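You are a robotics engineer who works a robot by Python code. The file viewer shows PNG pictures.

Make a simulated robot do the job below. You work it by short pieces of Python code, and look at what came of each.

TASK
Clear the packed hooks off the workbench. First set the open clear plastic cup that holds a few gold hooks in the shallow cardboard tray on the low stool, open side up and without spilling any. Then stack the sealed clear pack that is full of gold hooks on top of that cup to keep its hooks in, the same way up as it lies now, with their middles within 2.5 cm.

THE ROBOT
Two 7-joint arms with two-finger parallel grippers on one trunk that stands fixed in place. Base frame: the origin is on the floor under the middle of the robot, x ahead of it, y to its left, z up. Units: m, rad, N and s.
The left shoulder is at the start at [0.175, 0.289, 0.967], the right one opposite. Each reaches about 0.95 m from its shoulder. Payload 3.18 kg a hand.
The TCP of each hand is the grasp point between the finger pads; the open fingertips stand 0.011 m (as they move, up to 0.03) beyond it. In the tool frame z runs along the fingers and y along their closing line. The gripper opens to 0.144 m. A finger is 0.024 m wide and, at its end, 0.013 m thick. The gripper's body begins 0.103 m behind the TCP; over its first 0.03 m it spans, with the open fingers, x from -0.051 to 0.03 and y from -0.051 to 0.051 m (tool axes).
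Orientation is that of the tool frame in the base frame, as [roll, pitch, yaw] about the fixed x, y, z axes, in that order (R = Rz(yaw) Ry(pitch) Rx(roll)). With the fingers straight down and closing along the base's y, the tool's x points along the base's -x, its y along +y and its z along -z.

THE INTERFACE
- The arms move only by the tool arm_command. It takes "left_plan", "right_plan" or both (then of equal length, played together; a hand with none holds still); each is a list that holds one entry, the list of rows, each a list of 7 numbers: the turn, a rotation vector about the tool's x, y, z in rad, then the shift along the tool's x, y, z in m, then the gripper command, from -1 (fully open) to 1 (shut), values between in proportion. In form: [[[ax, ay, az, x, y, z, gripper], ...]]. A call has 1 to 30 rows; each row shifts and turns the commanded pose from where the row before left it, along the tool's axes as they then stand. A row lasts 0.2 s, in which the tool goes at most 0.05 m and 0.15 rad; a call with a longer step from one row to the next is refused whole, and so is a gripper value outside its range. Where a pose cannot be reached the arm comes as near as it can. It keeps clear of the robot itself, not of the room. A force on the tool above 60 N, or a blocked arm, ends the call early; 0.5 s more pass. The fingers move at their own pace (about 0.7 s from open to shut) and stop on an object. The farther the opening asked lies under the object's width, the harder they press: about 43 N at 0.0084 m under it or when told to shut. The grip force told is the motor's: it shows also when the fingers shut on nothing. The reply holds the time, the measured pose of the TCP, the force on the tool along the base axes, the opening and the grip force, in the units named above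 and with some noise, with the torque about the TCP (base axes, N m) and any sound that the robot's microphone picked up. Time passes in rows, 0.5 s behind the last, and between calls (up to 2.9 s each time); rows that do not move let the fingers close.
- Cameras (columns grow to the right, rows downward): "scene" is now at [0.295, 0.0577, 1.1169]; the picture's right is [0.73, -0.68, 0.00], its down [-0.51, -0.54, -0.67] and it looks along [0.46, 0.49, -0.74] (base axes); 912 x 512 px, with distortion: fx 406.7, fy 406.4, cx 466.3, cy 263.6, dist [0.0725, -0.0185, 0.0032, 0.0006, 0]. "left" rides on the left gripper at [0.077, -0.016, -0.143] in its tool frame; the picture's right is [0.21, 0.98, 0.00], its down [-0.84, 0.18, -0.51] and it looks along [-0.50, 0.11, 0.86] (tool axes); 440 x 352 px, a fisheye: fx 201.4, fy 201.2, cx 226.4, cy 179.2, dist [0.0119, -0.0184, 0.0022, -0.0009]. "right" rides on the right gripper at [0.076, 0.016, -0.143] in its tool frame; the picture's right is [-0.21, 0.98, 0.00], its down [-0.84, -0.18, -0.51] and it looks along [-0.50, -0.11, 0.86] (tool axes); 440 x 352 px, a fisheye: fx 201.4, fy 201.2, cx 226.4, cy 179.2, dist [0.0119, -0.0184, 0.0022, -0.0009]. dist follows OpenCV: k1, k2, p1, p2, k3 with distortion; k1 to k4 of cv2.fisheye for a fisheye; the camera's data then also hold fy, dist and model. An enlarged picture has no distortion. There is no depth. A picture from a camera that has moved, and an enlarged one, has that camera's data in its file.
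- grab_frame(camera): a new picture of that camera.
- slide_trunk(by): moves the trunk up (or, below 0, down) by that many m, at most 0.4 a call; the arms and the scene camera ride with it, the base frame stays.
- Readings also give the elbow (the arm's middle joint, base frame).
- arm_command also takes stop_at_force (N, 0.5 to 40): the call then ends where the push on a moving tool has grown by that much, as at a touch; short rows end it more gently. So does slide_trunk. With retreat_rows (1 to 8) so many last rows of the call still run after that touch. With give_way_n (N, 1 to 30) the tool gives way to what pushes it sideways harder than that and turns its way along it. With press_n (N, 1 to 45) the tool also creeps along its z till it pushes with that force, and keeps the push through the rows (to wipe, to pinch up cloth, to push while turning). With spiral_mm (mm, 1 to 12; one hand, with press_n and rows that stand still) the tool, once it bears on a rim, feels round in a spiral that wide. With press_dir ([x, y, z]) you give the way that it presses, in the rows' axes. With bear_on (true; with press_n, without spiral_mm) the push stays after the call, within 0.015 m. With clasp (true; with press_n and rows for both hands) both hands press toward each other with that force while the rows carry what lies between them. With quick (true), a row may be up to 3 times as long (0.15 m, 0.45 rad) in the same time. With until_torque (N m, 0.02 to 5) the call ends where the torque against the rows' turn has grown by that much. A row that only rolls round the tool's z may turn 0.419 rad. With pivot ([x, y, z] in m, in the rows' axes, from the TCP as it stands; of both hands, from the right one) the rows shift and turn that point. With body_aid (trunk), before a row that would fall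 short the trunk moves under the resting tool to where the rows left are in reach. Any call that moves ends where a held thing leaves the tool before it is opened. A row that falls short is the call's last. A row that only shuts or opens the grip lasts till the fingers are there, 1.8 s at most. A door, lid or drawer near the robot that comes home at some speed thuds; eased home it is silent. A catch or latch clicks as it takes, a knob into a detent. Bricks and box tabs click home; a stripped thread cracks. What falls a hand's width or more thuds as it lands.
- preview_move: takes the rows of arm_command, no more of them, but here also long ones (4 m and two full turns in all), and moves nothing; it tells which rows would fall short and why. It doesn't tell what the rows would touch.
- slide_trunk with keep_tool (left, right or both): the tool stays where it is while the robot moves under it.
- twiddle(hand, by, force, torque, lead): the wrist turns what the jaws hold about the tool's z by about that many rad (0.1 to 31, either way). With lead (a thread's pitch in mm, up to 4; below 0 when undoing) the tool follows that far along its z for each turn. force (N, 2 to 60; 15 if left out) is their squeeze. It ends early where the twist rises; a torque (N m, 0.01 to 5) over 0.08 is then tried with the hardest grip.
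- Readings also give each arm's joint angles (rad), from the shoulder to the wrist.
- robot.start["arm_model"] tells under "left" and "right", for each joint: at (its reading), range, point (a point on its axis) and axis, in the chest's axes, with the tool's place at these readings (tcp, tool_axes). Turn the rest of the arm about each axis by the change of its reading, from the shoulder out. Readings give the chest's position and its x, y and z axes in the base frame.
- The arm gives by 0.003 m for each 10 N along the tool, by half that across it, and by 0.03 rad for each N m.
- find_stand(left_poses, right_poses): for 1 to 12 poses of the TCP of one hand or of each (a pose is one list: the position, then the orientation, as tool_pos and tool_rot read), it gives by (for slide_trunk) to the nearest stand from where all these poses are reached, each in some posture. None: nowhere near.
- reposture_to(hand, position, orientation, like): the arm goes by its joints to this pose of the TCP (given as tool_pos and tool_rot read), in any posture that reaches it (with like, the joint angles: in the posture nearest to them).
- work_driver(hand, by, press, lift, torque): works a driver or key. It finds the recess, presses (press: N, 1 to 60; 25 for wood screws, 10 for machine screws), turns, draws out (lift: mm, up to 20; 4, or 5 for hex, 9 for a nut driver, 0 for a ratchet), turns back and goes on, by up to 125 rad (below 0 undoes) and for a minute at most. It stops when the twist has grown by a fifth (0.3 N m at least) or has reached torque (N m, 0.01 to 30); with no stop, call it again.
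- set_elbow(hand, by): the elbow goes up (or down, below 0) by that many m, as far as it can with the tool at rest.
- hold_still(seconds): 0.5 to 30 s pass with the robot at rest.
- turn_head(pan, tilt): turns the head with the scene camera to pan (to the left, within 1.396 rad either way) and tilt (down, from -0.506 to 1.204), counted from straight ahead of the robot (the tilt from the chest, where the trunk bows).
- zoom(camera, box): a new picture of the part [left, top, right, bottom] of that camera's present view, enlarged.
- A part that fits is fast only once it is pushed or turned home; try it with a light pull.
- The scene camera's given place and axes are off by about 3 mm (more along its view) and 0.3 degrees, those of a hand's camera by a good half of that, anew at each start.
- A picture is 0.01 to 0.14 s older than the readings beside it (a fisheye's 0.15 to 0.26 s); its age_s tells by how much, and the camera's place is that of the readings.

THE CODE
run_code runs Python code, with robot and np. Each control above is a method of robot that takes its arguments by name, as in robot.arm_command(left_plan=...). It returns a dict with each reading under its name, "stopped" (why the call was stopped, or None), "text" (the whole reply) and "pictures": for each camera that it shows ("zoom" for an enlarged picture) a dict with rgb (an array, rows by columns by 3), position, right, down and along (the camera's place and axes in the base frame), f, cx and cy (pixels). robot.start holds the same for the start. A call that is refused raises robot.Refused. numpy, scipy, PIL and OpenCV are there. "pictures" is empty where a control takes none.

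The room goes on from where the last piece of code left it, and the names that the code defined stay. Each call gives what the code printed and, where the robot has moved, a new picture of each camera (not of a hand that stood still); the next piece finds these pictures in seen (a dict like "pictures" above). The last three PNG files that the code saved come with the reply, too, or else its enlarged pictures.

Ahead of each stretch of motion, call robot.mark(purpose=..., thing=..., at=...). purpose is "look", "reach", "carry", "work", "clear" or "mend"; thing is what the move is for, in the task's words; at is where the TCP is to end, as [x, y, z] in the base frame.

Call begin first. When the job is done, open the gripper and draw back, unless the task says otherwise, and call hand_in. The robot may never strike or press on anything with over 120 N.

Request:
begin()

```text
The code runs in /workdir/runs/start0.
clock: 0.0
left_tool_pos: [0.4301, 0.5255, 0.9455]
left_tool_rot: [3.139, 0.001, -3.141]
left_ft_force: [0.3, 0.1, 0.0]
left_ft_torque: [0.01, 0.01, -0.01]
left_width: 0.1439
left_gripper_force: 0.1
left_joint angles: [1.131, 2.316, -0.278, 2.053, 2.861, -1.829, 0.754]
left_elbow: [0.0916, 0.5593, 1.1938]
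right_tool_pos: [0.489, 0.0758, 0.9445]
right_tool_rot: [3.141, 0.0, 3.141]
right_ft_force: [0.1, -0.2, -0.1]
right_ft_torque: [0.03, 0.01, -0.02]
right_width: 0.1437
right_gripper_force: 0.1
right_joint angles: [2.775, 0.007, -1.477, 1.604, -1.693, 2.009, -2.166]
right_elbow: [0.4868, -0.2608, 1.1556]
trunk travel left (down, up): [-0.06, 0.31]
chest position: [0.1591, 0.0003, 0.9786]
chest axes: [[0.7868, 0.0, -0.6172], [0.0, 1.0, 0.0], [0.6172, 0.0, 0.7868]]
head pan, tilt: [0.822, 0.84]
at 0 s; pictures: scene, right, left
```

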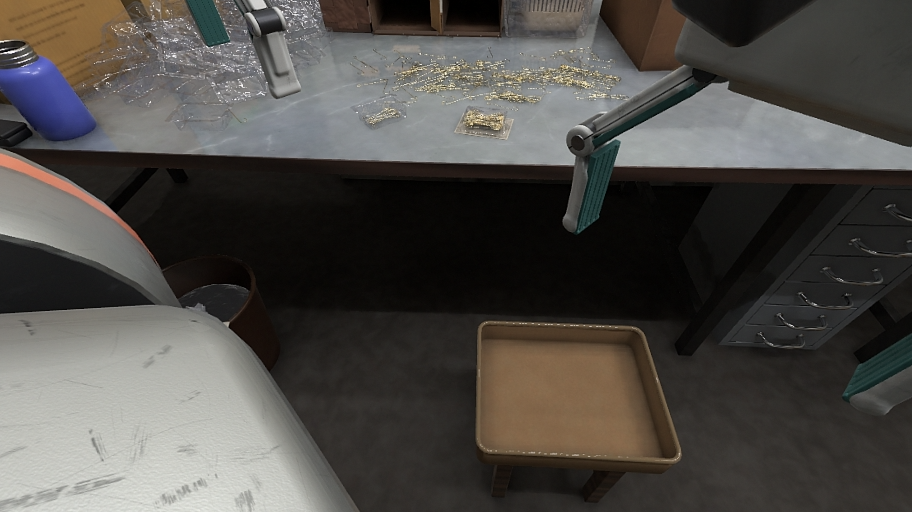

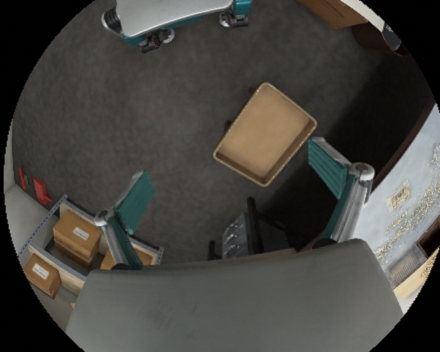

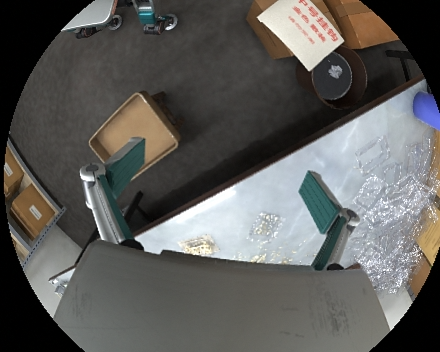

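```python
import json, os
from PIL import Image
S=robot.start
print(S.keys())
for k,v in S['pictures'].items():
    print(k,{a:(b if a!='rgb' else b.shape) for a,b in v.items()})
print(S['arm_model'])
z1=robot.zoom(camera='scene',box=[350,80,530,160])
z2=robot.zoom(camera='left',box=[165,190,300,275])
z3=robot.zoom(camera='right',box=[370,160,440,230])
for z in (z1,z2,z3):
    print({a:(b if a!='rgb' else b.shape) for a,b in z['pictures']['zoom'].items()})
print(os.listdir('.'))
```

```text
dict_keys(['stopped', 'text', 'clock', 'left_tool_pos', 'left_tool_rot', 'left_ft_force', 'left_ft_torque', 'left_width', 'left_gripper_force', 'left_joint angles', 'left_elbow', 'right_tool_pos', 'right_tool_rot', 'right_ft_force', 'right_ft_torque', 'right_width', 'right_gripper_force', 'right_joint angles', 'right_elbow', 'trunk travel left (down, up)', 'chest position', 'chest axes', 'head pan, tilt', 'pictures', 'arm_model'])
scene {'position': array([0.295 , 0.0577, 1.1169]), 'right': array([ 0.7325, -0.6808,  0.    ]), 'down': array([-0.5064, -0.5448, -0.6684]), 'along': array([ 0.4551,  0.4896, -0.7438]), 'f': 406.7, 'cx': 466.3, 'cy': 263.6, 'fy': 406.4, 'dist': array([ 0.0725, -0.0185,  0.0032,  0.0006,  0.    ]), 'model': 'radial', 'age_s': 0.022, 'rgb': (512, 912, 3)}
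right {'position': array([0.4141, 0.0916, 1.0861]), 'right': array([2.108e-01, 9.775e-01, 2.000e-04]), 'down': array([ 0.8428, -0.1818,  0.5066]), 'along': array([ 0.4952, -0.1066, -0.8622]), 'f': 201.4, 'cx': 226.4, 'cy': 179.2, 'fy': 201.2, 'dist': array([ 0.0119, -0.0184,  0.0022, -0.0009]), 'model': 'fisheye', 'age_s': 0.178, 'rgb': (352, 440, 3)}
left {'position': array([0.3529, 0.5099, 1.0866]), 'right': array([-2.095e-01,  9.778e-01, -8.000e-04]), 'down': array([0.8413, 0.1807, 0.5094]), 'along': array([ 0.4982,  0.1061, -0.8606]), 'f': 201.4, 'cx': 226.4, 'cy': 179.2, 'fy': 201.2, 'dist': array([ 0.0119, -0.0184,  0.0022, -0.0009]), 'model': 'fisheye', 'age_s': 0.183, 'rgb': (352, 440, 3)}
{'left': {'at': [1.13097, 2.3164, -0.27716, 2.05216, 2.8599, -1.82893, 0.75416], 'range': [[-1.15192, 2.96706], [-0.40143, 2.56563], [-2.56563, 2.56563], [0.03491, 2.51327], [-2.86234, 2.86234], [-2.86234, 2.86234], [-3.00197, 3.00197]], 'point': [[0.02, 0.2156, 0.0], [0.02, 0.2886, 0.0], [-0.047, 0.3688, 0.0316], [-0.1849, 0.5618, 0.1297], [-0.1064, 0.566, 0.2095], [0.0783, 0.5258, 0.3378], [0.1123, 0.5259, 0.2946]], 'axis': [[0.0, -1.0, 0.0], [0.4259, 0.0, 0.9048], [0.6139, -0.7346, -0.2889], [0.5228, 0.6526, -0.5485], [-0.8085, 0.1756, -0.5616], [-0.7742, -0.6324, 0.0263], [-0.6186, -0.0009, 0.7857]], 'slides': [False, False, False, False, False, False, False], 'tcp': [0.2336, 0.5261, 0.1406], 'tool_axes': [[-0.7857, -0.0013, -0.6186], [-0.0016, 1.0, -0.0001], [0.6186, 0.0009, -0.7857]]}, 'right': {'at': [2.77507, 0.00681, -1.47637, 1.60326, -1.69279, 2.00818, -2.16595], 'range': [[-1.15192, 2.96706], [-0.40143, 2.56563], [-2.56563, 2.56563], [0.03491, 2.51327], [-2.86234, 2.86234], [-2.86234, 2.86234], [-3.00197, 3.00197]], 'point': [[0.02, -0.2156, 0.0], [0.02, -0.2886, 0.0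], [0.0591, -0.2893, 0.102], [0.1478, -0.2599, 0.3411], [0.1484, -0.1521, 0.3713], [0.1262, 0.0753, 0.3736], [0.1601, 0.0753, 0.3303]], 'axis': [[0.0, -1.0, 0.0], [0.9336, 0.0, -0.3584], [0.3584, -0.0067, 0.9336], [-0.9296, -0.0943, 0.3562], [-0.0973, 0.9952, 0.0097], [-0.2561, 0.4857, -0.8357], [0.6166, 0.0002, -0.7873]], 'slides': [False, False, False, False, False, False, False], 'tcp': [0.281, 0.0754, 0.176], 'tool_axes': [[-0.7873, 0.0002, -0.6166], [0.0, 1.0, 0.0003], [0.6166, 0.0002, -0.7873]]}}
{'position': array([0.295 , 0.0577, 1.1169]), 'right': array([ 0.7325, -0.6808,  0.    ]), 'down': array([-0.5064, -0.5448, -0.6684]), 'along': array([ 0.4551,  0.4896, -0.7438]), 'f': 2075.0, 'cx': 588.7, 'cy': 984.0, 'age_s': 0.022, 'rgb': (514, 912, 3)}
{'position': array([0.3529, 0.5099, 1.0866]), 'right': array([-2.095e-01,  9.778e-01, -8.000e-04]), 'down': array([0.8413, 0.1807, 0.5094]), 'along': array([ 0.4982,  0.1061, -0.8606]), 'f': 581.1, 'cx': 198.2, 'cy': 46.9, 'age_s': 0.183, 'rgb': (440, 440, 3)}
{'position': array([0.4141, 0.0916, 1.0861]), 'right': array([2.108e-01, 9.775e-01, 2.000e-04]), 'down': array([ 0.8428, -0.1818,  0.5066]), 'along': array([ 0.4952, -0.1066, -0.8622]), 'f': 417.0, 'cx': -360.8, 'cy': 159.1, 'age_s': 0.178, 'rgb': (440, 440, 3)}
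['now.json', '.link', '.new', '.mark', '.shown', 'printed.txt', 'pics']
at 0 s; pictures: 002_zoom.png, 003_zoom.png, 004_zoom.png
```

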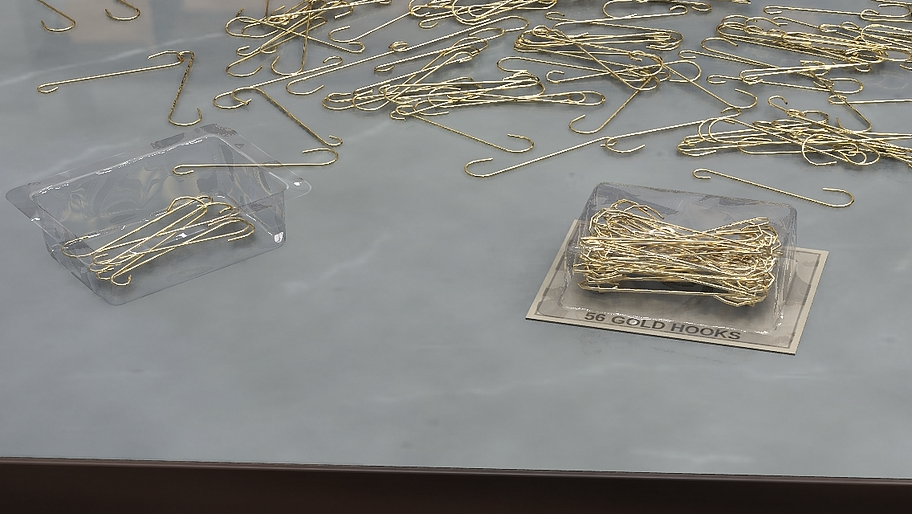

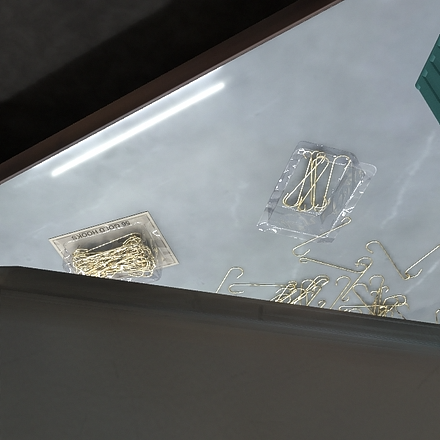

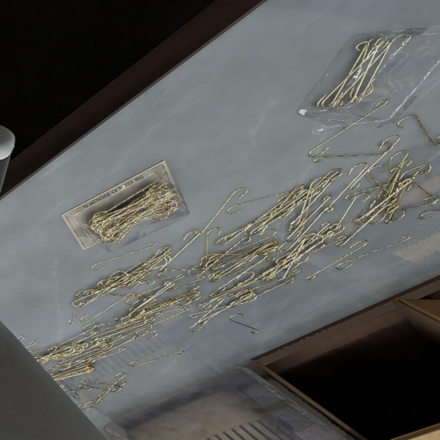

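```python
import cv2
from scipy.spatial.transform import Rotation as Rot
def zm(cam,box,name=None,scale=1):
    p=robot.zoom(camera=cam,box=box)['pictures']['zoom']
    if name:
        im=Image.fromarray(p['rgb']); 
        if scale!=1: im=im.resize((im.width*scale,im.height*scale),Image.BICUBIC)
        im.save(name)
    return p
cs=zm('scene',[350,90,426,133],'a.png')
cl=zm('left',[240,203,292,255],'b.png',2)
cr=zm('right',[405,145,440,185],'c.png',2)
for p in (cs,cl,cr): print(p['f'],p['cx'],p['cy'],p['rgb'].shape)
```

```text
4901.1 1390.5 2075.7 (514, 912, 3)
1508.9 -99.3 -179.7 (440, 440, 3)
690.2 -849.0 306.0 (440, 440, 3)
at 0 s; pictures: a.png, b.png, c.png
```

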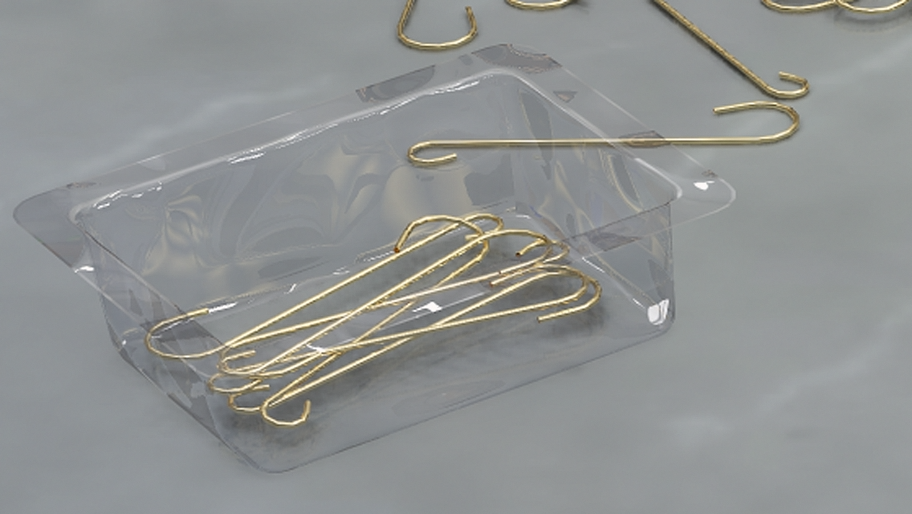

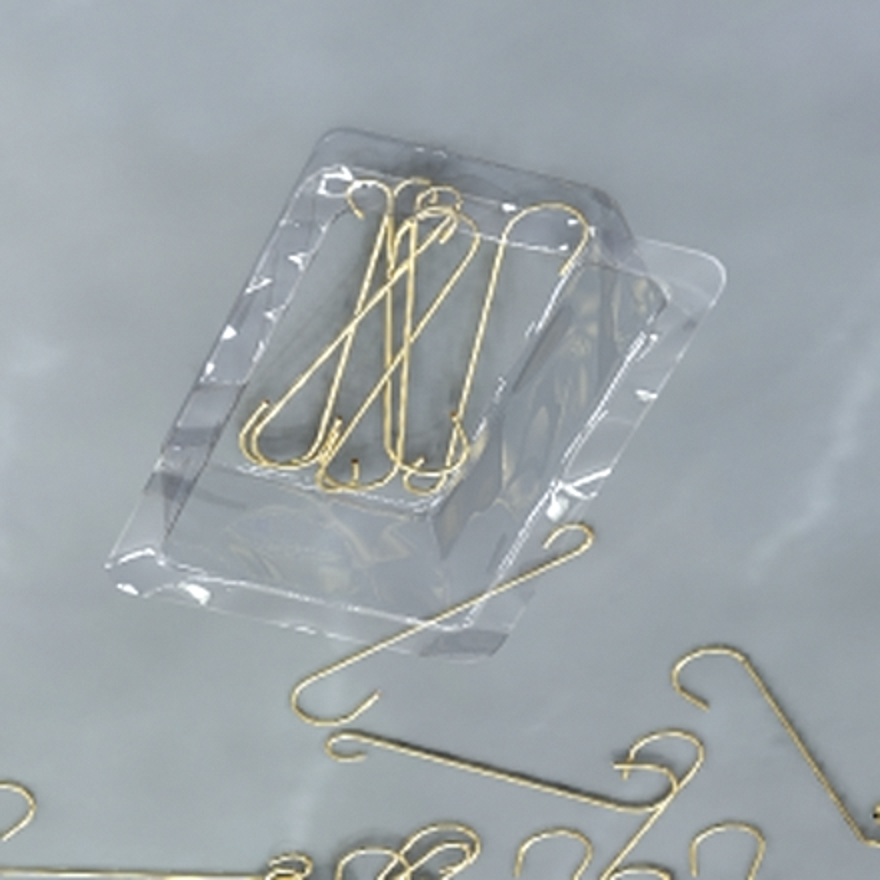

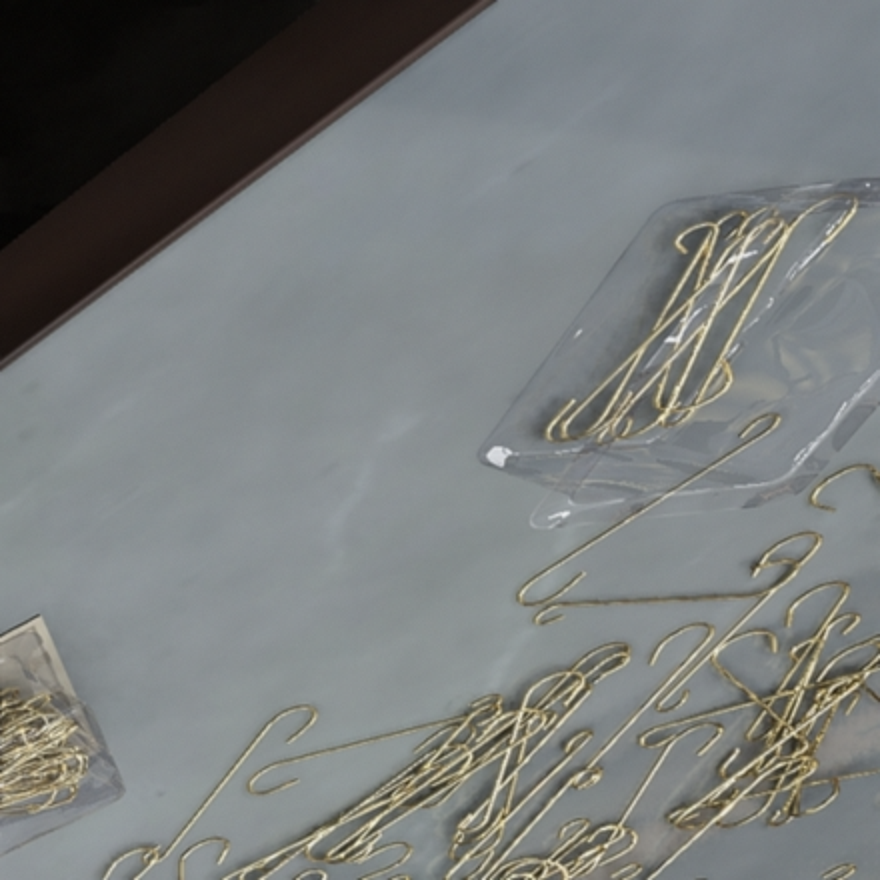

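```python
ps=zm('scene',[447,101,523,144],'d.png')
pl=zm('left',[172,218,224,270],'e.png',2)
pr=zm('right',[380,178,418,216],'f.png',2)
for p in (ps,pl,pr): print(p['f'],p['cx'],p['cy'],p['rgb'].shape)
```

```text
4905.7 232.1 1949.5 (514, 912, 3)
1456.6 445.1 -284.0 (440, 440, 3)
903.3 -861.9 98.8 (440, 440, 3)
at 0 s; pictures: d.png, e.png, f.png
```

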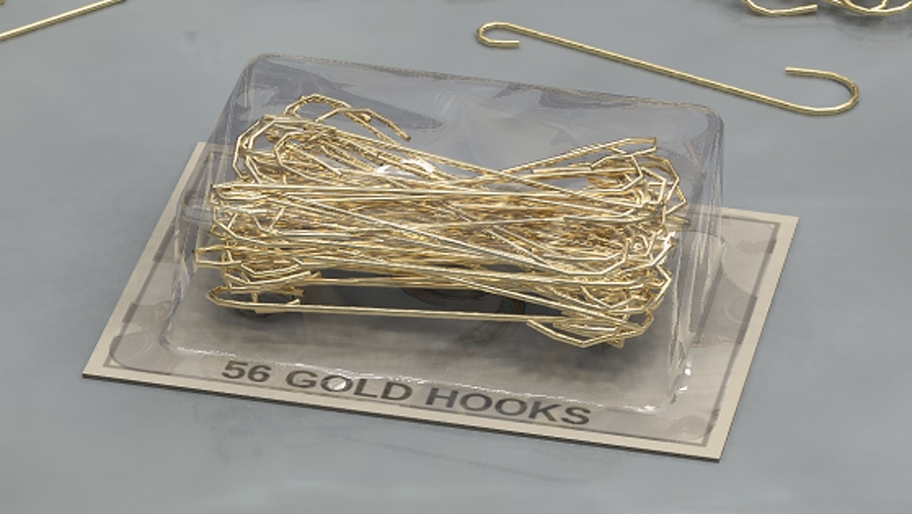

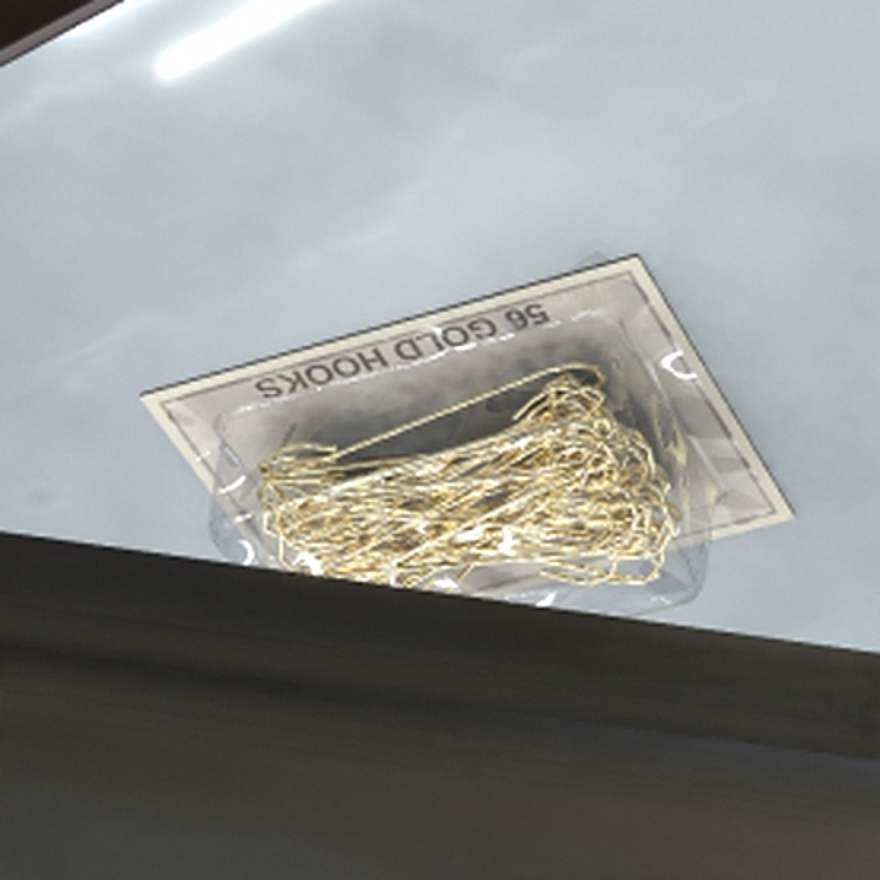

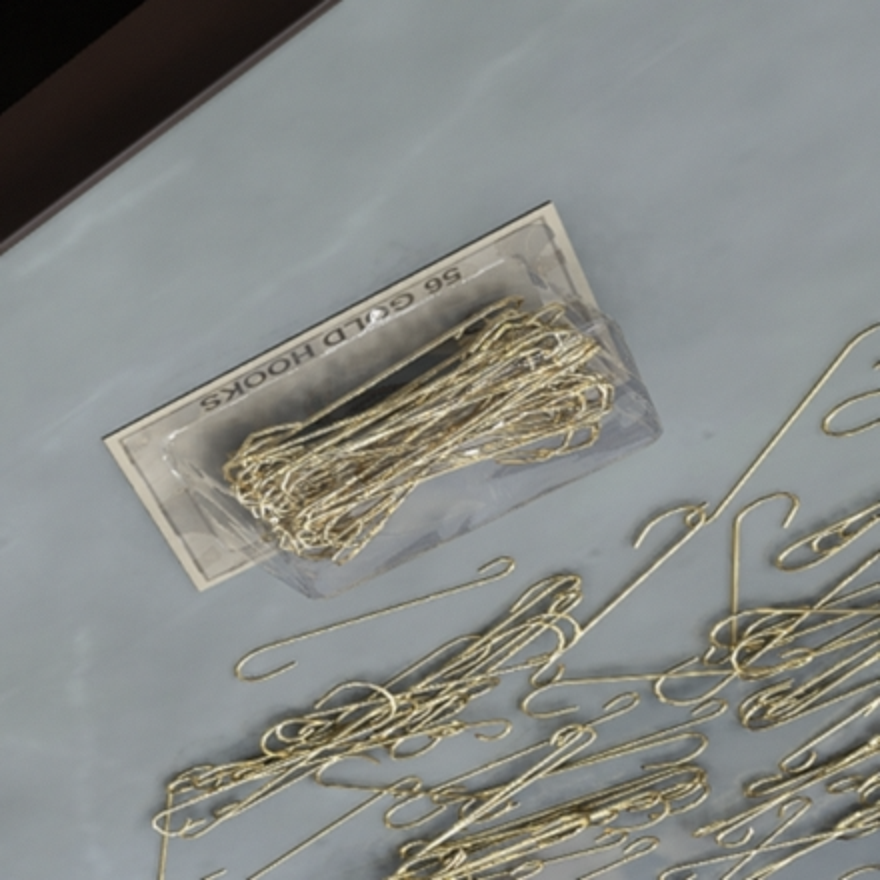

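```python
def ray(p,u,v,s=1):
    u=(u+0.5)/s-0.5; v=(v+0.5)/s-0.5
    if 'dist' in p:
        K=np.array([[p['f'],0,p['cx']],[0,p['fy'],p['cy']],[0,0,1]])
        pt=np.array([[[u,v]]],float)
        if p['model']=='fisheye': x,y=cv2.fisheye.undistortPoints(pt,K,np.array(p['dist']))[0,0]
        else: x,y=cv2.undistortPoints(pt,K,np.array(p['dist']))[0,0]
    else:
        x=(u-p['cx'])/p['f']; y=(v-p['cy'])/p['f']
    d=p['right']*x+p['down']*y+p['along']
    return np.array(p['position']),d/np.linalg.norm(d)
def tri(*rs):
    A=np.zeros((3,3));b=np.zeros(3)
    for o,d in rs:
        M=np.eye(3)-np.outer(d,d);A+=M;b+=M@o
    X=np.linalg.solve(A,b)
    return X.round(4),[round(float(np.linalg.norm(np.cross(X-o,d))),4) for o,d in rs]
def onz(r,z):
    o,d=r; return (o+d*(z-o[2])/d[2]).round(4)
def proj(p,X,s=1):
    X=np.atleast_2d(X)-p['position']
    c=np.stack([X@p['right'],X@p['down'],X@p['along']],1)
    if 'dist' in p:
        K=np.array([[p['f'],0,p['cx']],[0,p['fy'],p['cy']],[0,0,1]])
        if p['model']=='fisheye': uv=cv2.fisheye.projectPoints(c[None],np.zeros(3),np.zeros(3),K,np.array(p['dist']))[0][0]
        else: uv=cv2.projectPoints(c,np.zeros(3),np.zeros(3),K,np.array(p['dist']))[0][:,0]
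    else:
        uv=c[:,:2]/c[:,2:]*p['f']+[p['cx'],p['cy']]
    return (uv+0.5)*s-0.5
print('card NL',tri(ray(ps,83,374),ray(pl,638,256,2),ray(pr,552,203,2)))
print('card NR',tri(ray(ps,720,459),ray(pl,139,396,2),ray(pr,103,440,2)))
print('card FR',tri(ray(ps,799,217),ray(pr,201,591,2)))
print('card FL',tri(ray(ps,198,142),ray(pl,794,518,2)))
print('top FL',tri(ray(ps,258,56),ray(pl,698,598,2),ray(pr,660,440,2)))
print('top FR',tri(ray(ps,718,111),ray(pr,313,598,2)))
print('hook end',tri(ray(cs,714,110),ray(cl,377,694,2),ray(cr,583,574,2)))
print('hook end2',tri(ray(cs,457,157),ray(cl,546,545,2),ray(cr,741,434,2)))
print('flange right',tri(ray(cs,735,195),ray(cl,110,585,2),ray(cr,533,526,2)))
print('flange left',tri(ray(cs,14,212),ray(cl,722,260,2)))
print('flange far',tri(ray(cs,512,44),ray(cl,490,659,2)))
print('inner right',tri(ray(cs,675,197),ray(cl,162,560,2)))
print('inner left',tri(ray(cs,75,215),ray(cl,668,292,2)))
print('inner far',tri(ray(cs,505,72),ray(cl,465,624,2)))
ts=zm('scene',[440,305,720,512],'a.png')
tl=zm('left',[80,80,190,190],'b.png',2)
tr=zm('right',[205,75,325,195],'c.png',2)
```

```text
card NL (array([0.7202, 0.5453, 0.7391]), [0.0013, 0.0011, 0.0016])
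card NR (array([0.7713, 0.4666, 0.7392]), [0.0012, 0.0009, 0.0015])
card FR (array([0.8451, 0.5192, 0.7277]), [0.0006, 0.0006])
card FL (array([0.7755, 0.5826, 0.7409]), [0.0004, 0.0004])
top FL (array([0.7754, 0.5667, 0.7607]), [0.0015, 0.0009, 0.0017])
top FR (array([0.8283, 0.5226, 0.7492]), [0.0012, 0.0012])
hook end (array([0.737 , 0.6915, 0.7393]), [0.0018, 0.0013, 0.0019])
hook end2 (array([0.6969, 0.7074, 0.7392]), [0.0013, 0.001, 0.0013])
flange right (array([0.6976, 0.6322, 0.7611]), [0.0014, 0.0009, 0.0015])
flange left (array([0.6136, 0.699 , 0.7629]), [0.0007, 0.0007])
flange far (array([0.7   , 0.694 , 0.7618]), [0.0007, 0.0007])
inner right (array([0.6889, 0.6378, 0.7621]), [0.0004, 0.0004])
inner left (array([0.621 , 0.6939, 0.7621]), [0.0003, 0.0003])
inner far (array([0.6941, 0.688 , 0.7613]), [0.0009, 0.0009])
at 0 s; pictures: a.png, b.png, c.png
```

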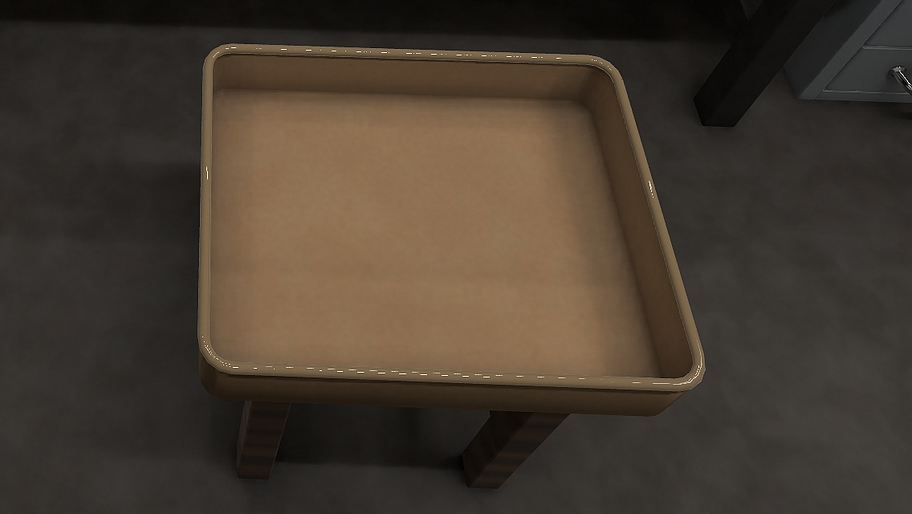

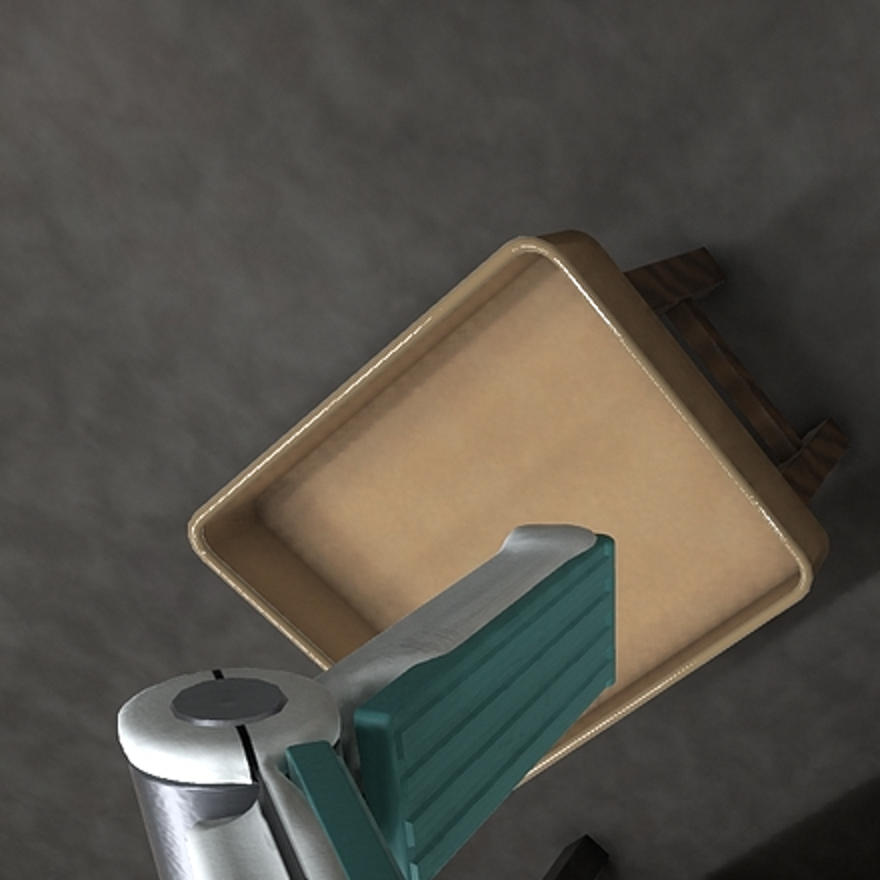

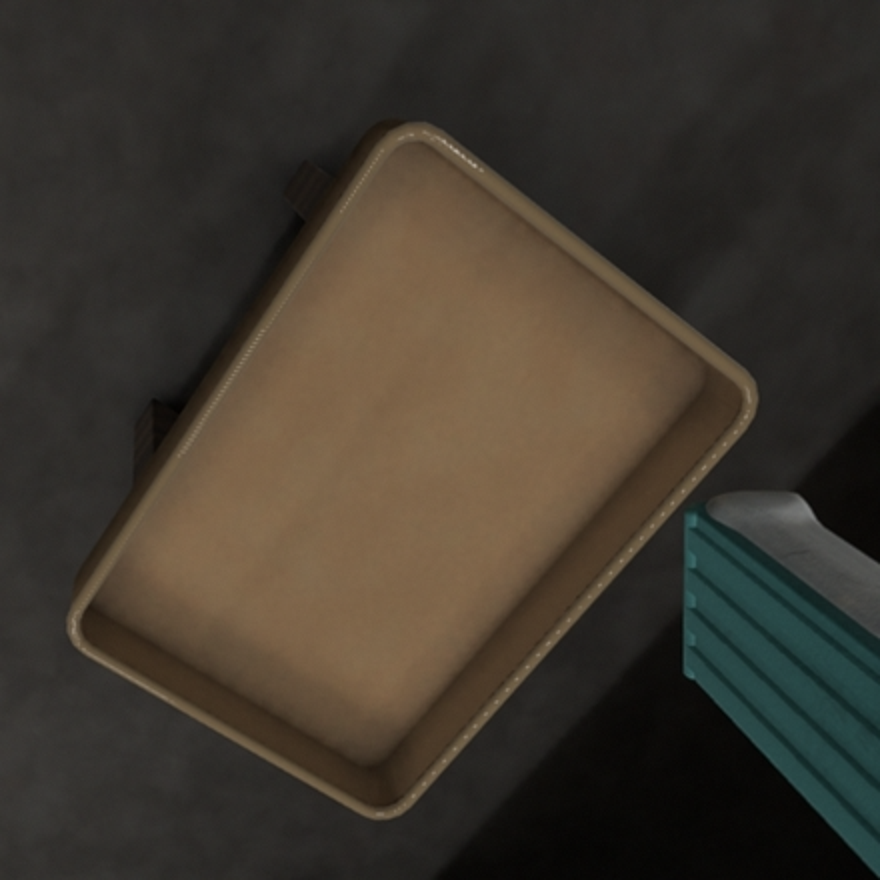

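```python
print('NL',tri(ray(ts,210,359),ray(tl,530,243,2),ray(tr,410,131,2)))
print('FL',tri(ray(ts,215,52),ray(tl,806,582,2),ray(tr,750,398,2)))
print('NR',tri(ray(ts,694,379),ray(tl,195,537,2),ray(tr,77,635,2)))
print('FR',tri(ray(ts,608,66),ray(tr,386,812,2)))
print('floor NR',tri(ray(tl,260,509,2),ray(tr,88,608,2)))
print('floor FL',tri(ray(ts,220,92),ray(tr,706,373,2)))
print('floor FR',tri(ray(ts,584,105),ray(tr,378,765,2)))
print('outer bottom NL',tri(ray(ts,208,394),ray(tl,585,233,2),ray(tr,385,122,2)))
for z in (0.740,):
    print([onz(ray(ps,*q),z) for q in [(83,374),(720,459),(799,217),(198,142)]])
    print([onz(ray(pl,*q,2),z) for q in [(638,256),(139,396),(794,518)]])
    print([onz(ray(pr,*q,2),z) for q in [(552,203),(103,440),(201,591)]])
def ortho(p,c,z,half=0.07,n=700):
    g=np.linspace(-half,half,n)
    XX,YY=np.meshgrid(c[0]+g,c[1]-g)
    P=np.stack([XX.ravel(),YY.ravel(),np.full(n*n,z)],1)
    uv=proj(p,P).astype(np.float32).reshape(n,n,2)
    return cv2.remap(p['rgb'],uv[...,0],uv[...,1],cv2.INTER_CUBIC)
Image.fromarray(np.hstack([ortho(cs,(0.655,0.665),0.762),ortho(cl,(0.655,0.665),0.762)])).save('a.png')
Image.fromarray(np.hstack([ortho(ps,(0.775,0.525),0.762),ortho(pl,(0.775,0.525),0.762)])).save('b.png')
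Image.fromarray(np.hstack([ortho(ps,(0.775,0.525),0.740),ortho(pl,(0.775,0.525),0.740)])).save('c.png')
```

```text
NL (array([0.4737, 0.2123, 0.396 ]), [0.0021, 0.0009, 0.0026])
FL (array([0.6472, 0.3844, 0.3925]), [0.002, 0.001, 0.0017])
NR (array([ 0.703 , -0.0148,  0.3918]), [0.0034, 0.0012, 0.0041])
FR (array([0.8768, 0.1565, 0.3881]), [0.0011, 0.0011])
floor NR (array([ 0.7083, -0.0128,  0.3315]), [0.0069, 0.0069])
floor FL (array([0.6412, 0.3739, 0.3509]), [0.0006, 0.0006])
floor FR (array([0.892 , 0.1618, 0.3031]), [0.0003, 0.0003])
outer bottom NL (array([0.4741, 0.2129, 0.3175]), [0.0013, 0.0008, 0.002])
[array([0.7191, 0.5458, 0.74  ]), array([0.7702, 0.4671, 0.74  ]), array([0.8284, 0.5056, 0.74  ]), array([0.7772, 0.5842, 0.74  ])]
[array([0.7177, 0.5449, 0.74  ]), array([0.7689, 0.4666, 0.74  ]), array([0.7759, 0.5827, 0.74  ])]
[array([0.7209, 0.5436, 0.74  ]), array([0.772 , 0.4652, 0.74  ]), array([0.8298, 0.5036, 0.74  ])]
at 0 s; pictures: a.png, b.png, c.png
```

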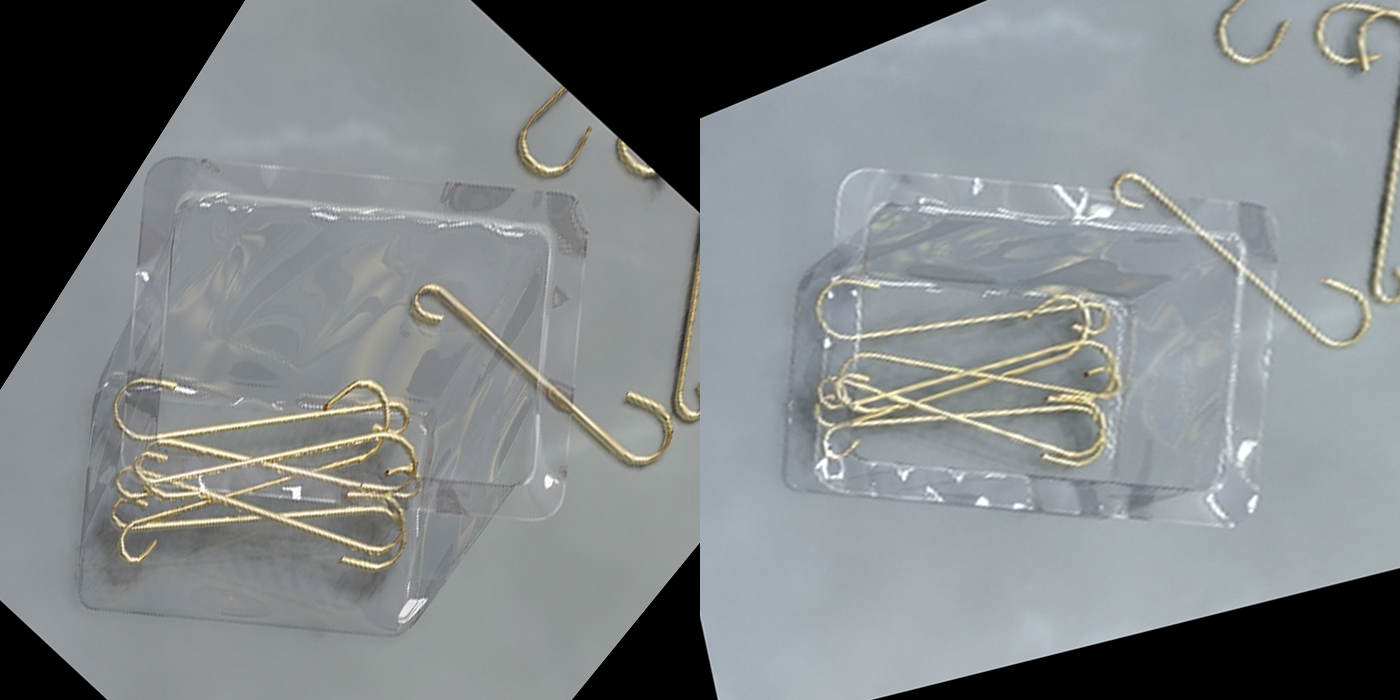

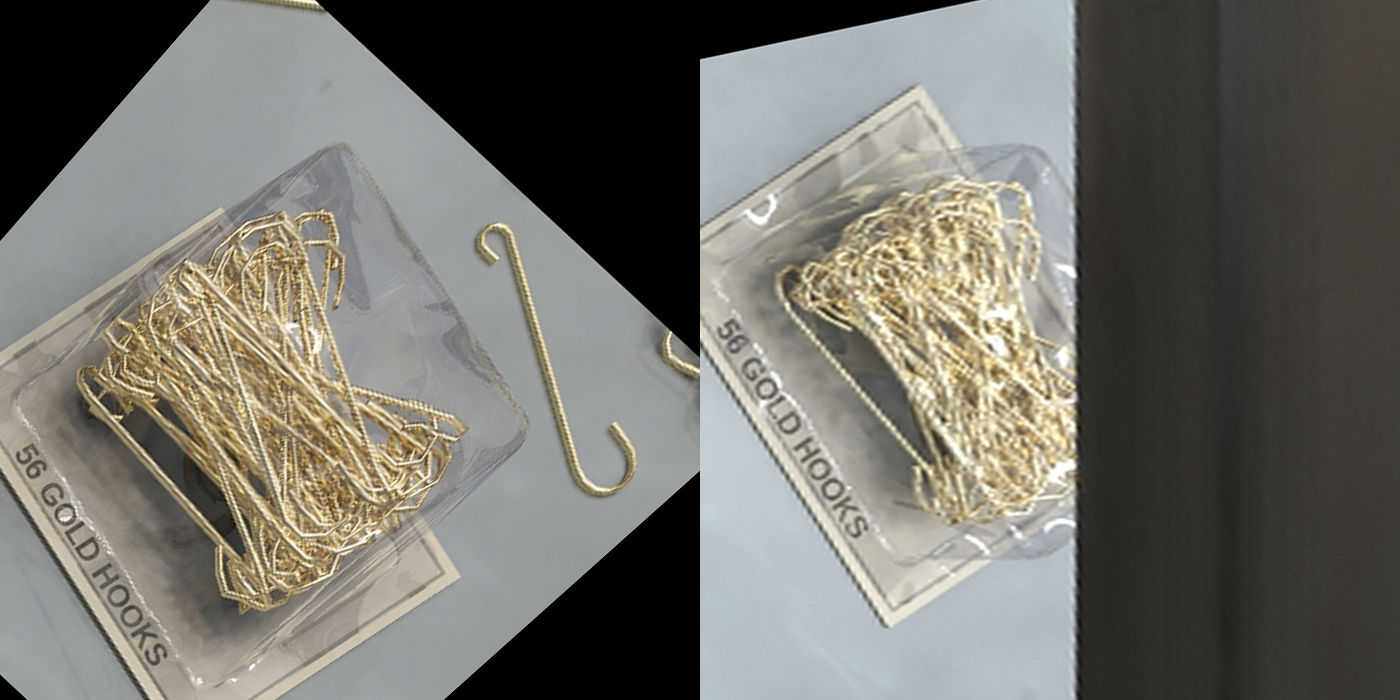

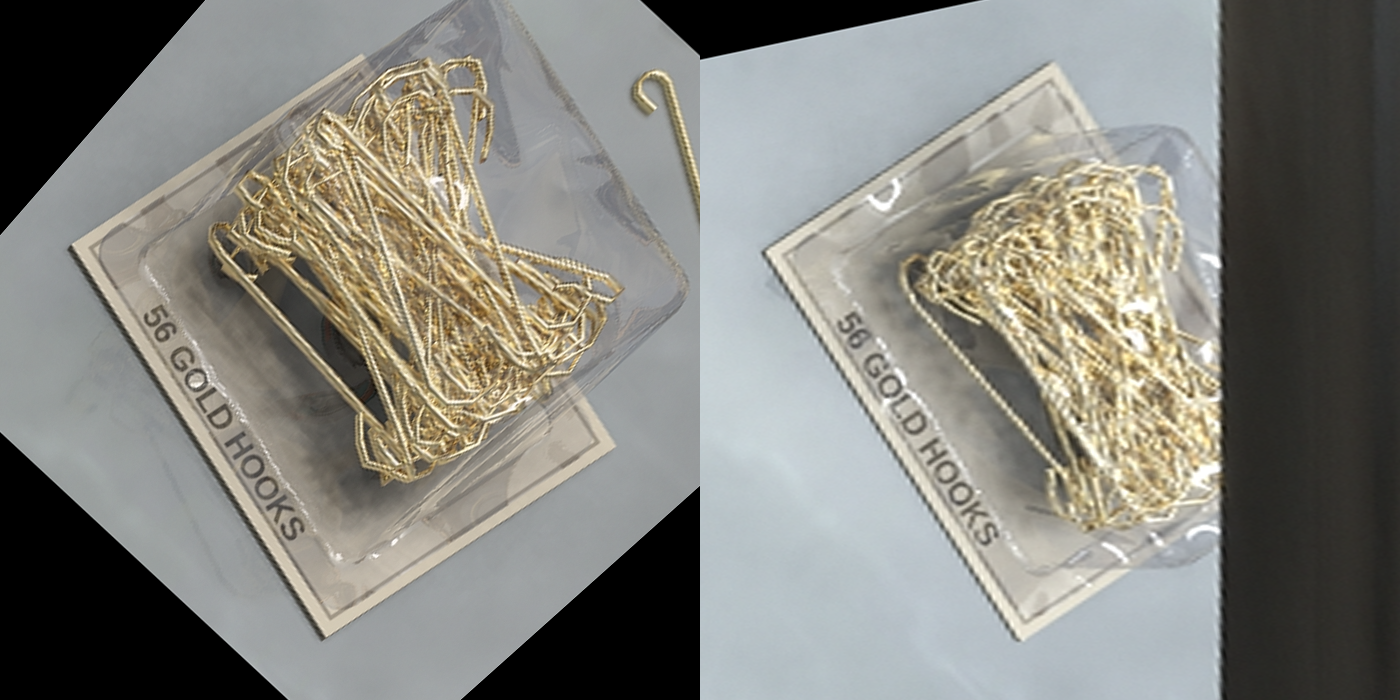

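```python
from scipy.interpolate import CubicSpline
def Rd(deg): return Rot.from_euler('xyz',[np.pi,0,np.pi+np.radians(deg)])
def G(w): return float(np.clip(1-2*w/0.144,-1,1))
last=S
def pose(r=None):
    r=r or last
    return np.array(r['left_tool_pos']),Rot.from_euler('xyz',r['left_tool_rot'])
def rows_from(p0,R0,pts):
    rows=[]
    for p,R,g in pts:
        rows.append([*map(float,(R0.inv()*R).as_rotvec()),*map(float,R0.inv().apply(np.array(p)-p0)),float(g)])
        p0,R0=np.array(p),R
    return rows
def P(p,deg): return [*p,*Rd(deg).as_euler('xyz')]
cup=np.array([0.656,0.666]); pack=np.array([0.774,0.5245]); T=np.array([0.665,0.195])
print(robot.find_stand(left_poses=[P([*cup,0.772],-5),P([*cup,0.85],-5),P([*pack,0.77],-57),P([*pack,0.84],-57),P([*T,0.35],-45),P([*T,0.5],-45)])['text'])
p0,R0=pose()
pts=[([*cup,0.83],Rd(-5),0),([*cup,0.772],Rd(-5),0),([*cup,0.83],Rd(-5),0),([0.59,0.42,0.82],Rd(-25),0),([0.6,0.33,0.65],Rd(-35),0),([*T,0.48],Rd(-45),0),([*T,0.35],Rd(-45),0),([*T,0.48],Rd(-45),0),([0.6,0.33,0.65],Rd(-50),0),([0.62,0.38,0.83],Rd(-55),0),([*pack,0.83],Rd(-57),0),([*pack,0.77],Rd(-57),0)]
r=robot.preview_move(left_plan=[rows_from(p0,R0,pts)])
print(r)
sc=S['pictures']['scene']
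print('bench edge',[onz(ray(sc,*q),0.7385) for q in [(30,149),(300,158),(550,165),(900,171)]])
zz=z1['pictures']['zoom']
print([onz(ray(zz,*q),0.7385) for q in [(0,457),(911,478)]])
```

```text
by: 0.0
{'stopped': None, 'text': 'left hand would fall short: row 6, 7, 8 (row 6: joint 1, 2 at its end (1 is at the shoulder); short by 0.018 m and 0.017 rad; another posture of the arm reaches the last pose; with body_aid the robot looks for a place from which the rows are in reach)', 'left hand would fall short': 'row 6, 7, 8 (row 6: joint 1, 2 at its end (1 is at the shoulder); short by 0.018 m and 0.017 rad; another posture of the arm reaches the last pose; with body_aid the robot looks for a place from which the rows are in reach)', 'pictures': {}}
bench edge [array([0.1919, 0.9519, 0.7385]), array([0.4866, 0.6561, 0.7385]), array([0.7676, 0.3708, 0.7385]), array([1.1217, 0.0082, 0.7385])]
[array([0.5428, 0.599 , 0.7385]), array([0.7461, 0.3943, 0.7385])]
at 0 s; pictures: scene
```

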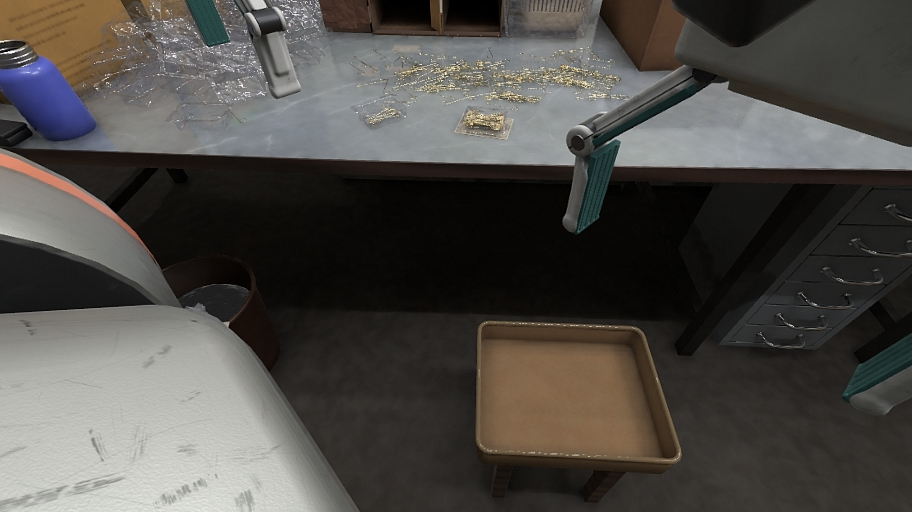

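```python
from scipy.optimize import least_squares
AM=S['arm_model']
def fk(q,side='left',r=None):
    r=r or S
    m=AM[side]; R=np.eye(3); t=np.zeros(3); pts=[]
    for i in range(7):
        p=np.array(m['point'][i]); a=np.array(m['axis'][i]); a=a/np.linalg.norm(a)
        pts.append(R@p+t)
        Ri=Rot.from_rotvec(a*(q[i]-m['at'][i])).as_matrix()
        t=t+R@(p-Ri@p); R=R@Ri
    C=np.array(r['chest axes']).T; c=np.array(r['chest position'])
    return C@(R@np.array(m['tcp'])+t)+c, Rot.from_matrix(C@R@np.array(m['tool_axes']).T), np.array([C@p+c for p in pts])
q0=np.array(S['left_joint angles'])
a,b,c=fk(q0);print(a,b.as_euler('xyz'));print(c.round(3))
a,b,c=fk(S['right_joint angles'],'right');print(a,b.as_euler('xyz'));print(c.round(3))
lo,hi=np.array(AM['left']['range']).T
def ik(p,R,qs,w=0.003):
    def f(q):
        a,b,_=fk(q); return np.r_[a-p,0.3*(b*R.inv()).as_rotvec(),w*(q-qs)]
    s=least_squares(f,np.clip(qs,lo+0.021,hi-0.021),bounds=(lo+0.02,hi-0.02),max_nfev=60)
    return s.x,np.linalg.norm(s.fun[:6])
rng=np.random.default_rng(0)
np.set_printoptions(suppress=True,linewidth=160)
for name,p,d in [('cup',[*cup,0.83],-5),('tray',[*T,0.35],-45)]:
    print(name); out=[]
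    for k in range(25):
        q,e=ik(np.array(p),Rd(d),rng.uniform(lo,hi))
        if e<0.002: out.append((q.round(2),fk(q)[2][3].round(2)))
    for q,e in sorted(out,key=lambda x:x[0][1]): print(q,e)
```

```text
[0.42936464 0.52601219 0.9445648 ] [-3.14090563e+00  4.06539988e-04 -3.14071719e+00]
[[0.175 0.216 0.966]
 [0.175 0.289 0.966]
 [0.142 0.369 1.032]
 [0.094 0.562 1.195]
 [0.205 0.566 1.209]
 [0.429 0.526 1.196]
 [0.429 0.526 1.141]]
[0.4887487  0.07531477 0.94333251] [-3.14041552e+00 -9.74106788e-04  3.14117059e+00]
[[ 0.175 -0.215  0.966]
 [ 0.175 -0.288  0.966]
 [ 0.269 -0.289  1.022]
 [ 0.486 -0.26   1.156]
 [ 0.505 -0.152  1.179]
 [ 0.489  0.076  1.194]
 [ 0.489  0.075  1.139]]
cup
[ 2.66  0.13  1.86  1.15 -1.56 -1.75 -0.73] [0.5  0.37 1.1 ]
[2.1  0.21 0.99 1.15 0.71 2.84 0.56] [0.52 0.39 0.94]
[2.1  0.21 0.99 1.15 0.71 2.84 0.56] [0.52 0.39 0.94]
[ 2.95  0.3   2.34  1.15 -2.28 -1.43 -0.6 ] [0.45 0.42 1.17]
[ 1.94  1.1  -0.69  1.15  2.43 -2.84  1.08] [0.36 0.6  0.94]
[ 1.94  1.1  -0.69  1.15  2.43 -2.84  1.08] [0.36 0.6  0.94]
[ 2.95  1.12 -2.35  1.15 -1.89  1.93  2.34] [0.32 0.61 1.07]
[ 2.11  1.16 -1.01  1.15 -2.84  2.56  1.95] [0.34 0.61 0.96]
[ 2.12  1.16 -1.02  1.15  2.35 -2.55  0.86] [0.34 0.61 0.96]
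[-0.68  1.94  1.59  1.15  2.38 -2.28  0.68] [0.33 0.62 1.  ]
[-0.16  2.03  0.74  1.15 -1.85  1.91  2.35] [0.32 0.61 1.07]
[-0.12  2.05  0.66  1.15 -1.78  1.87  2.36] [0.32 0.6  1.08]
[-0.04  2.12  0.46  1.15  2.62 -1.76  0.32] [0.33 0.59 1.1 ]
[ 0.01  2.19  0.3   1.15  2.7  -1.68  0.24] [0.33 0.58 1.12]
[ 0.01  2.55 -0.3   1.15 -0.66  1.39  2.15] [0.38 0.5  1.18]
tray
[ 1.06 -0.38  0.34  1.17  2.12  1.77  1.67] [0.33 0.16 0.66]
[ 1.1   0.11 -0.48  1.17  2.84  1.84  2.16] [0.35 0.31 0.65]
[ 1.92  0.3  -2.21  1.17  1.79 -0.91  0.43] [0.51 0.37 0.84]
[ 1.34  0.35 -1.08  1.17 -2.84  1.59  2.59] [0.41 0.39 0.7 ]
[ 1.34  0.35 -1.08  1.17 -2.84  1.59  2.59] [0.41 0.39 0.7 ]
[ 1.41  0.38 -1.22  1.17  1.31 -1.52  0.42] [0.42 0.4  0.72]
[ 1.41  0.38 -1.23  1.17 -2.72  1.52  2.68] [0.42 0.4  0.72]
[ 1.72  0.39 -1.8   1.17  1.57 -1.19  0.47] [0.47 0.4  0.79]
[ 1.71  0.4  -1.79  1.17 -2.23  1.19  2.95] [0.47 0.4  0.79]
[ 1.7   0.4  -1.76  1.17  1.55 -1.21  0.47] [0.47 0.4  0.78]
at 0 s; pictures: none, as the robot has not moved
```

```python
hov=np.array([0.645,0.659,0.86])
for seed in ([2.9,1.13,-2.3,1.15,2.55,-1.95,0.5],[2.7,1.18,-1.95,1.15,2.45,-2.1,0.6],[2.45,1.2,-1.55,1.15,2.38,-2.28,0.68]):
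    q,e=ik(hov,Rd(-5),np.array(seed)); print(q.round(2),round(e,4))
    for s in np.linspace(0,1,7):
        a,b,c=fk(q0+(q-q0)*s); print('  ',a.round(3),'tilt',np.degrees(np.arccos(-b.as_matrix()[2,2])).round(0),'elbow',c[3].round(2))
q,e=ik(hov,Rd(-5),np.array([2.8,1.15,-2.1,1.15,2.5,-2.0,0.55]))
pp,RR=hov,Rd(-5)
for p,R,g in pts[1:]:
    for s in np.linspace(0.2,1,5):
        q,e=ik(pp+(np.array(p)-pp)*s,RR*Rot.from_rotvec((RR.inv()*R).as_rotvec()*s),q)
    pp,RR=np.array(p),R
    print(np.round(p,3),q.round(2),round(e,4),fk(q)[2][3].round(2))
```

```text
[ 2.95  1.16 -2.21  1.19  2.52 -2.09  0.58] 0.0
   [0.429 0.526 0.945] tilt 0.0 elbow [0.09 0.56 1.19]
   [0.433 0.588 0.91 ] tilt 13.0 elbow [0.07 0.61 1.11]
   [0.459 0.617 0.852] tilt 22.0 elbow [0.09 0.64 1.03]
   [0.506 0.617 0.801] tilt 26.0 elbow [0.15 0.65 0.98]
   [0.562 0.609 0.777] tilt 23.0 elbow [0.21 0.65 0.97]
   [0.613 0.618 0.793] tilt 14.0 elbow [0.28 0.64 1.  ]
   [0.645 0.659 0.86 ] tilt 0.0 elbow [0.31 0.61 1.06]
[ 2.79  1.19 -1.96  1.19  2.49 -2.21  0.66] 0.0
   [0.429 0.526 0.945] tilt 0.0 elbow [0.09 0.56 1.19]
   [0.434 0.59  0.917] tilt 11.0 elbow [0.07 0.61 1.12]
   [0.456 0.626 0.867] tilt 19.0 elbow [0.09 0.64 1.04]
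   [0.499 0.635 0.819] tilt 22.0 elbow [0.14 0.65 0.99]
   [0.553 0.631 0.794] tilt 20.0 elbow [0.21 0.65 0.97]
   [0.606 0.635 0.804] tilt 13.0 elbow [0.27 0.64 0.99]
   [0.645 0.659 0.86 ] tilt 0.0 elbow [0.32 0.62 1.04]
[ 2.54  1.21 -1.57  1.19  2.46 -2.38  0.78] 0.0
   [0.429 0.526 0.945] tilt 0.0 elbow [0.09 0.56 1.19]
   [0.437 0.59  0.926] tilt 9.0 elbow [0.08 0.6  1.12]
   [0.457 0.632 0.887] tilt 14.0 elbow [0.1  0.63 1.05]
   [0.493 0.652 0.846] tilt 17.0 elbow [0.14 0.65 1.  ]
   [0.543 0.655 0.819] tilt 16.0 elbow [0.2  0.65 0.97]
   [0.597 0.654 0.821] tilt 10.0 elbow [0.27 0.64 0.98]
   [0.645 0.659 0.86 ] tilt 0.0 elbow [0.32 0.62 1.01]
[0.656 0.666 0.772] [ 2.72  1.2  -2.12  1.2   2.36 -1.88  0.46] 0.0 [0.32 0.62 1.02]
[0.656 0.666 0.83 ] [ 2.82  1.16 -2.12  1.15  2.45 -2.04  0.53] 0.0 [0.32 0.61 1.05]
[0.59 0.42 0.82] [ 2.92  1.17 -2.1   1.94  2.47 -1.93  0.89] 0.0 [0.31 0.61 1.06]
[0.6  0.33 0.65] [ 2.5   0.98 -2.09  2.    2.01 -1.47  0.79] 0.0 [0.4  0.58 1.01]
[0.665 0.195 0.48 ] [ 2.1   0.49 -2.04  1.52  1.8  -1.21  0.64] 0.0 [0.5  0.43 0.91]
[0.665 0.195 0.35 ] [ 1.84  0.35 -2.04  1.17  1.69 -1.03  0.46] 0.0 [0.49 0.39 0.82]
[0.665 0.195 0.48 ] [ 2.1   0.49 -2.04  1.52  1.8  -1.21  0.64] 0.0 [0.5  0.43 0.91]
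[0.6  0.33 0.65] [ 2.48  0.99 -2.06  2.    2.01 -1.49  0.54] 0.0 [0.4  0.58 1.01]
[0.62 0.38 0.83] [ 2.83  1.04 -2.01  1.86  2.49 -1.91  0.41] 0.0 [0.35 0.59 1.07]
[0.774 0.524 0.83 ] [ 2.58  0.79 -1.92  0.93  2.49 -2.01 -0.23] 0.0 [0.44 0.53 1.05]
[0.774 0.524 0.77 ] [ 2.49  0.83 -1.91  0.99  2.39 -1.87 -0.27] 0.0 [0.44 0.54 1.02]
at 0 s; pictures: none, as the robot has not moved
```

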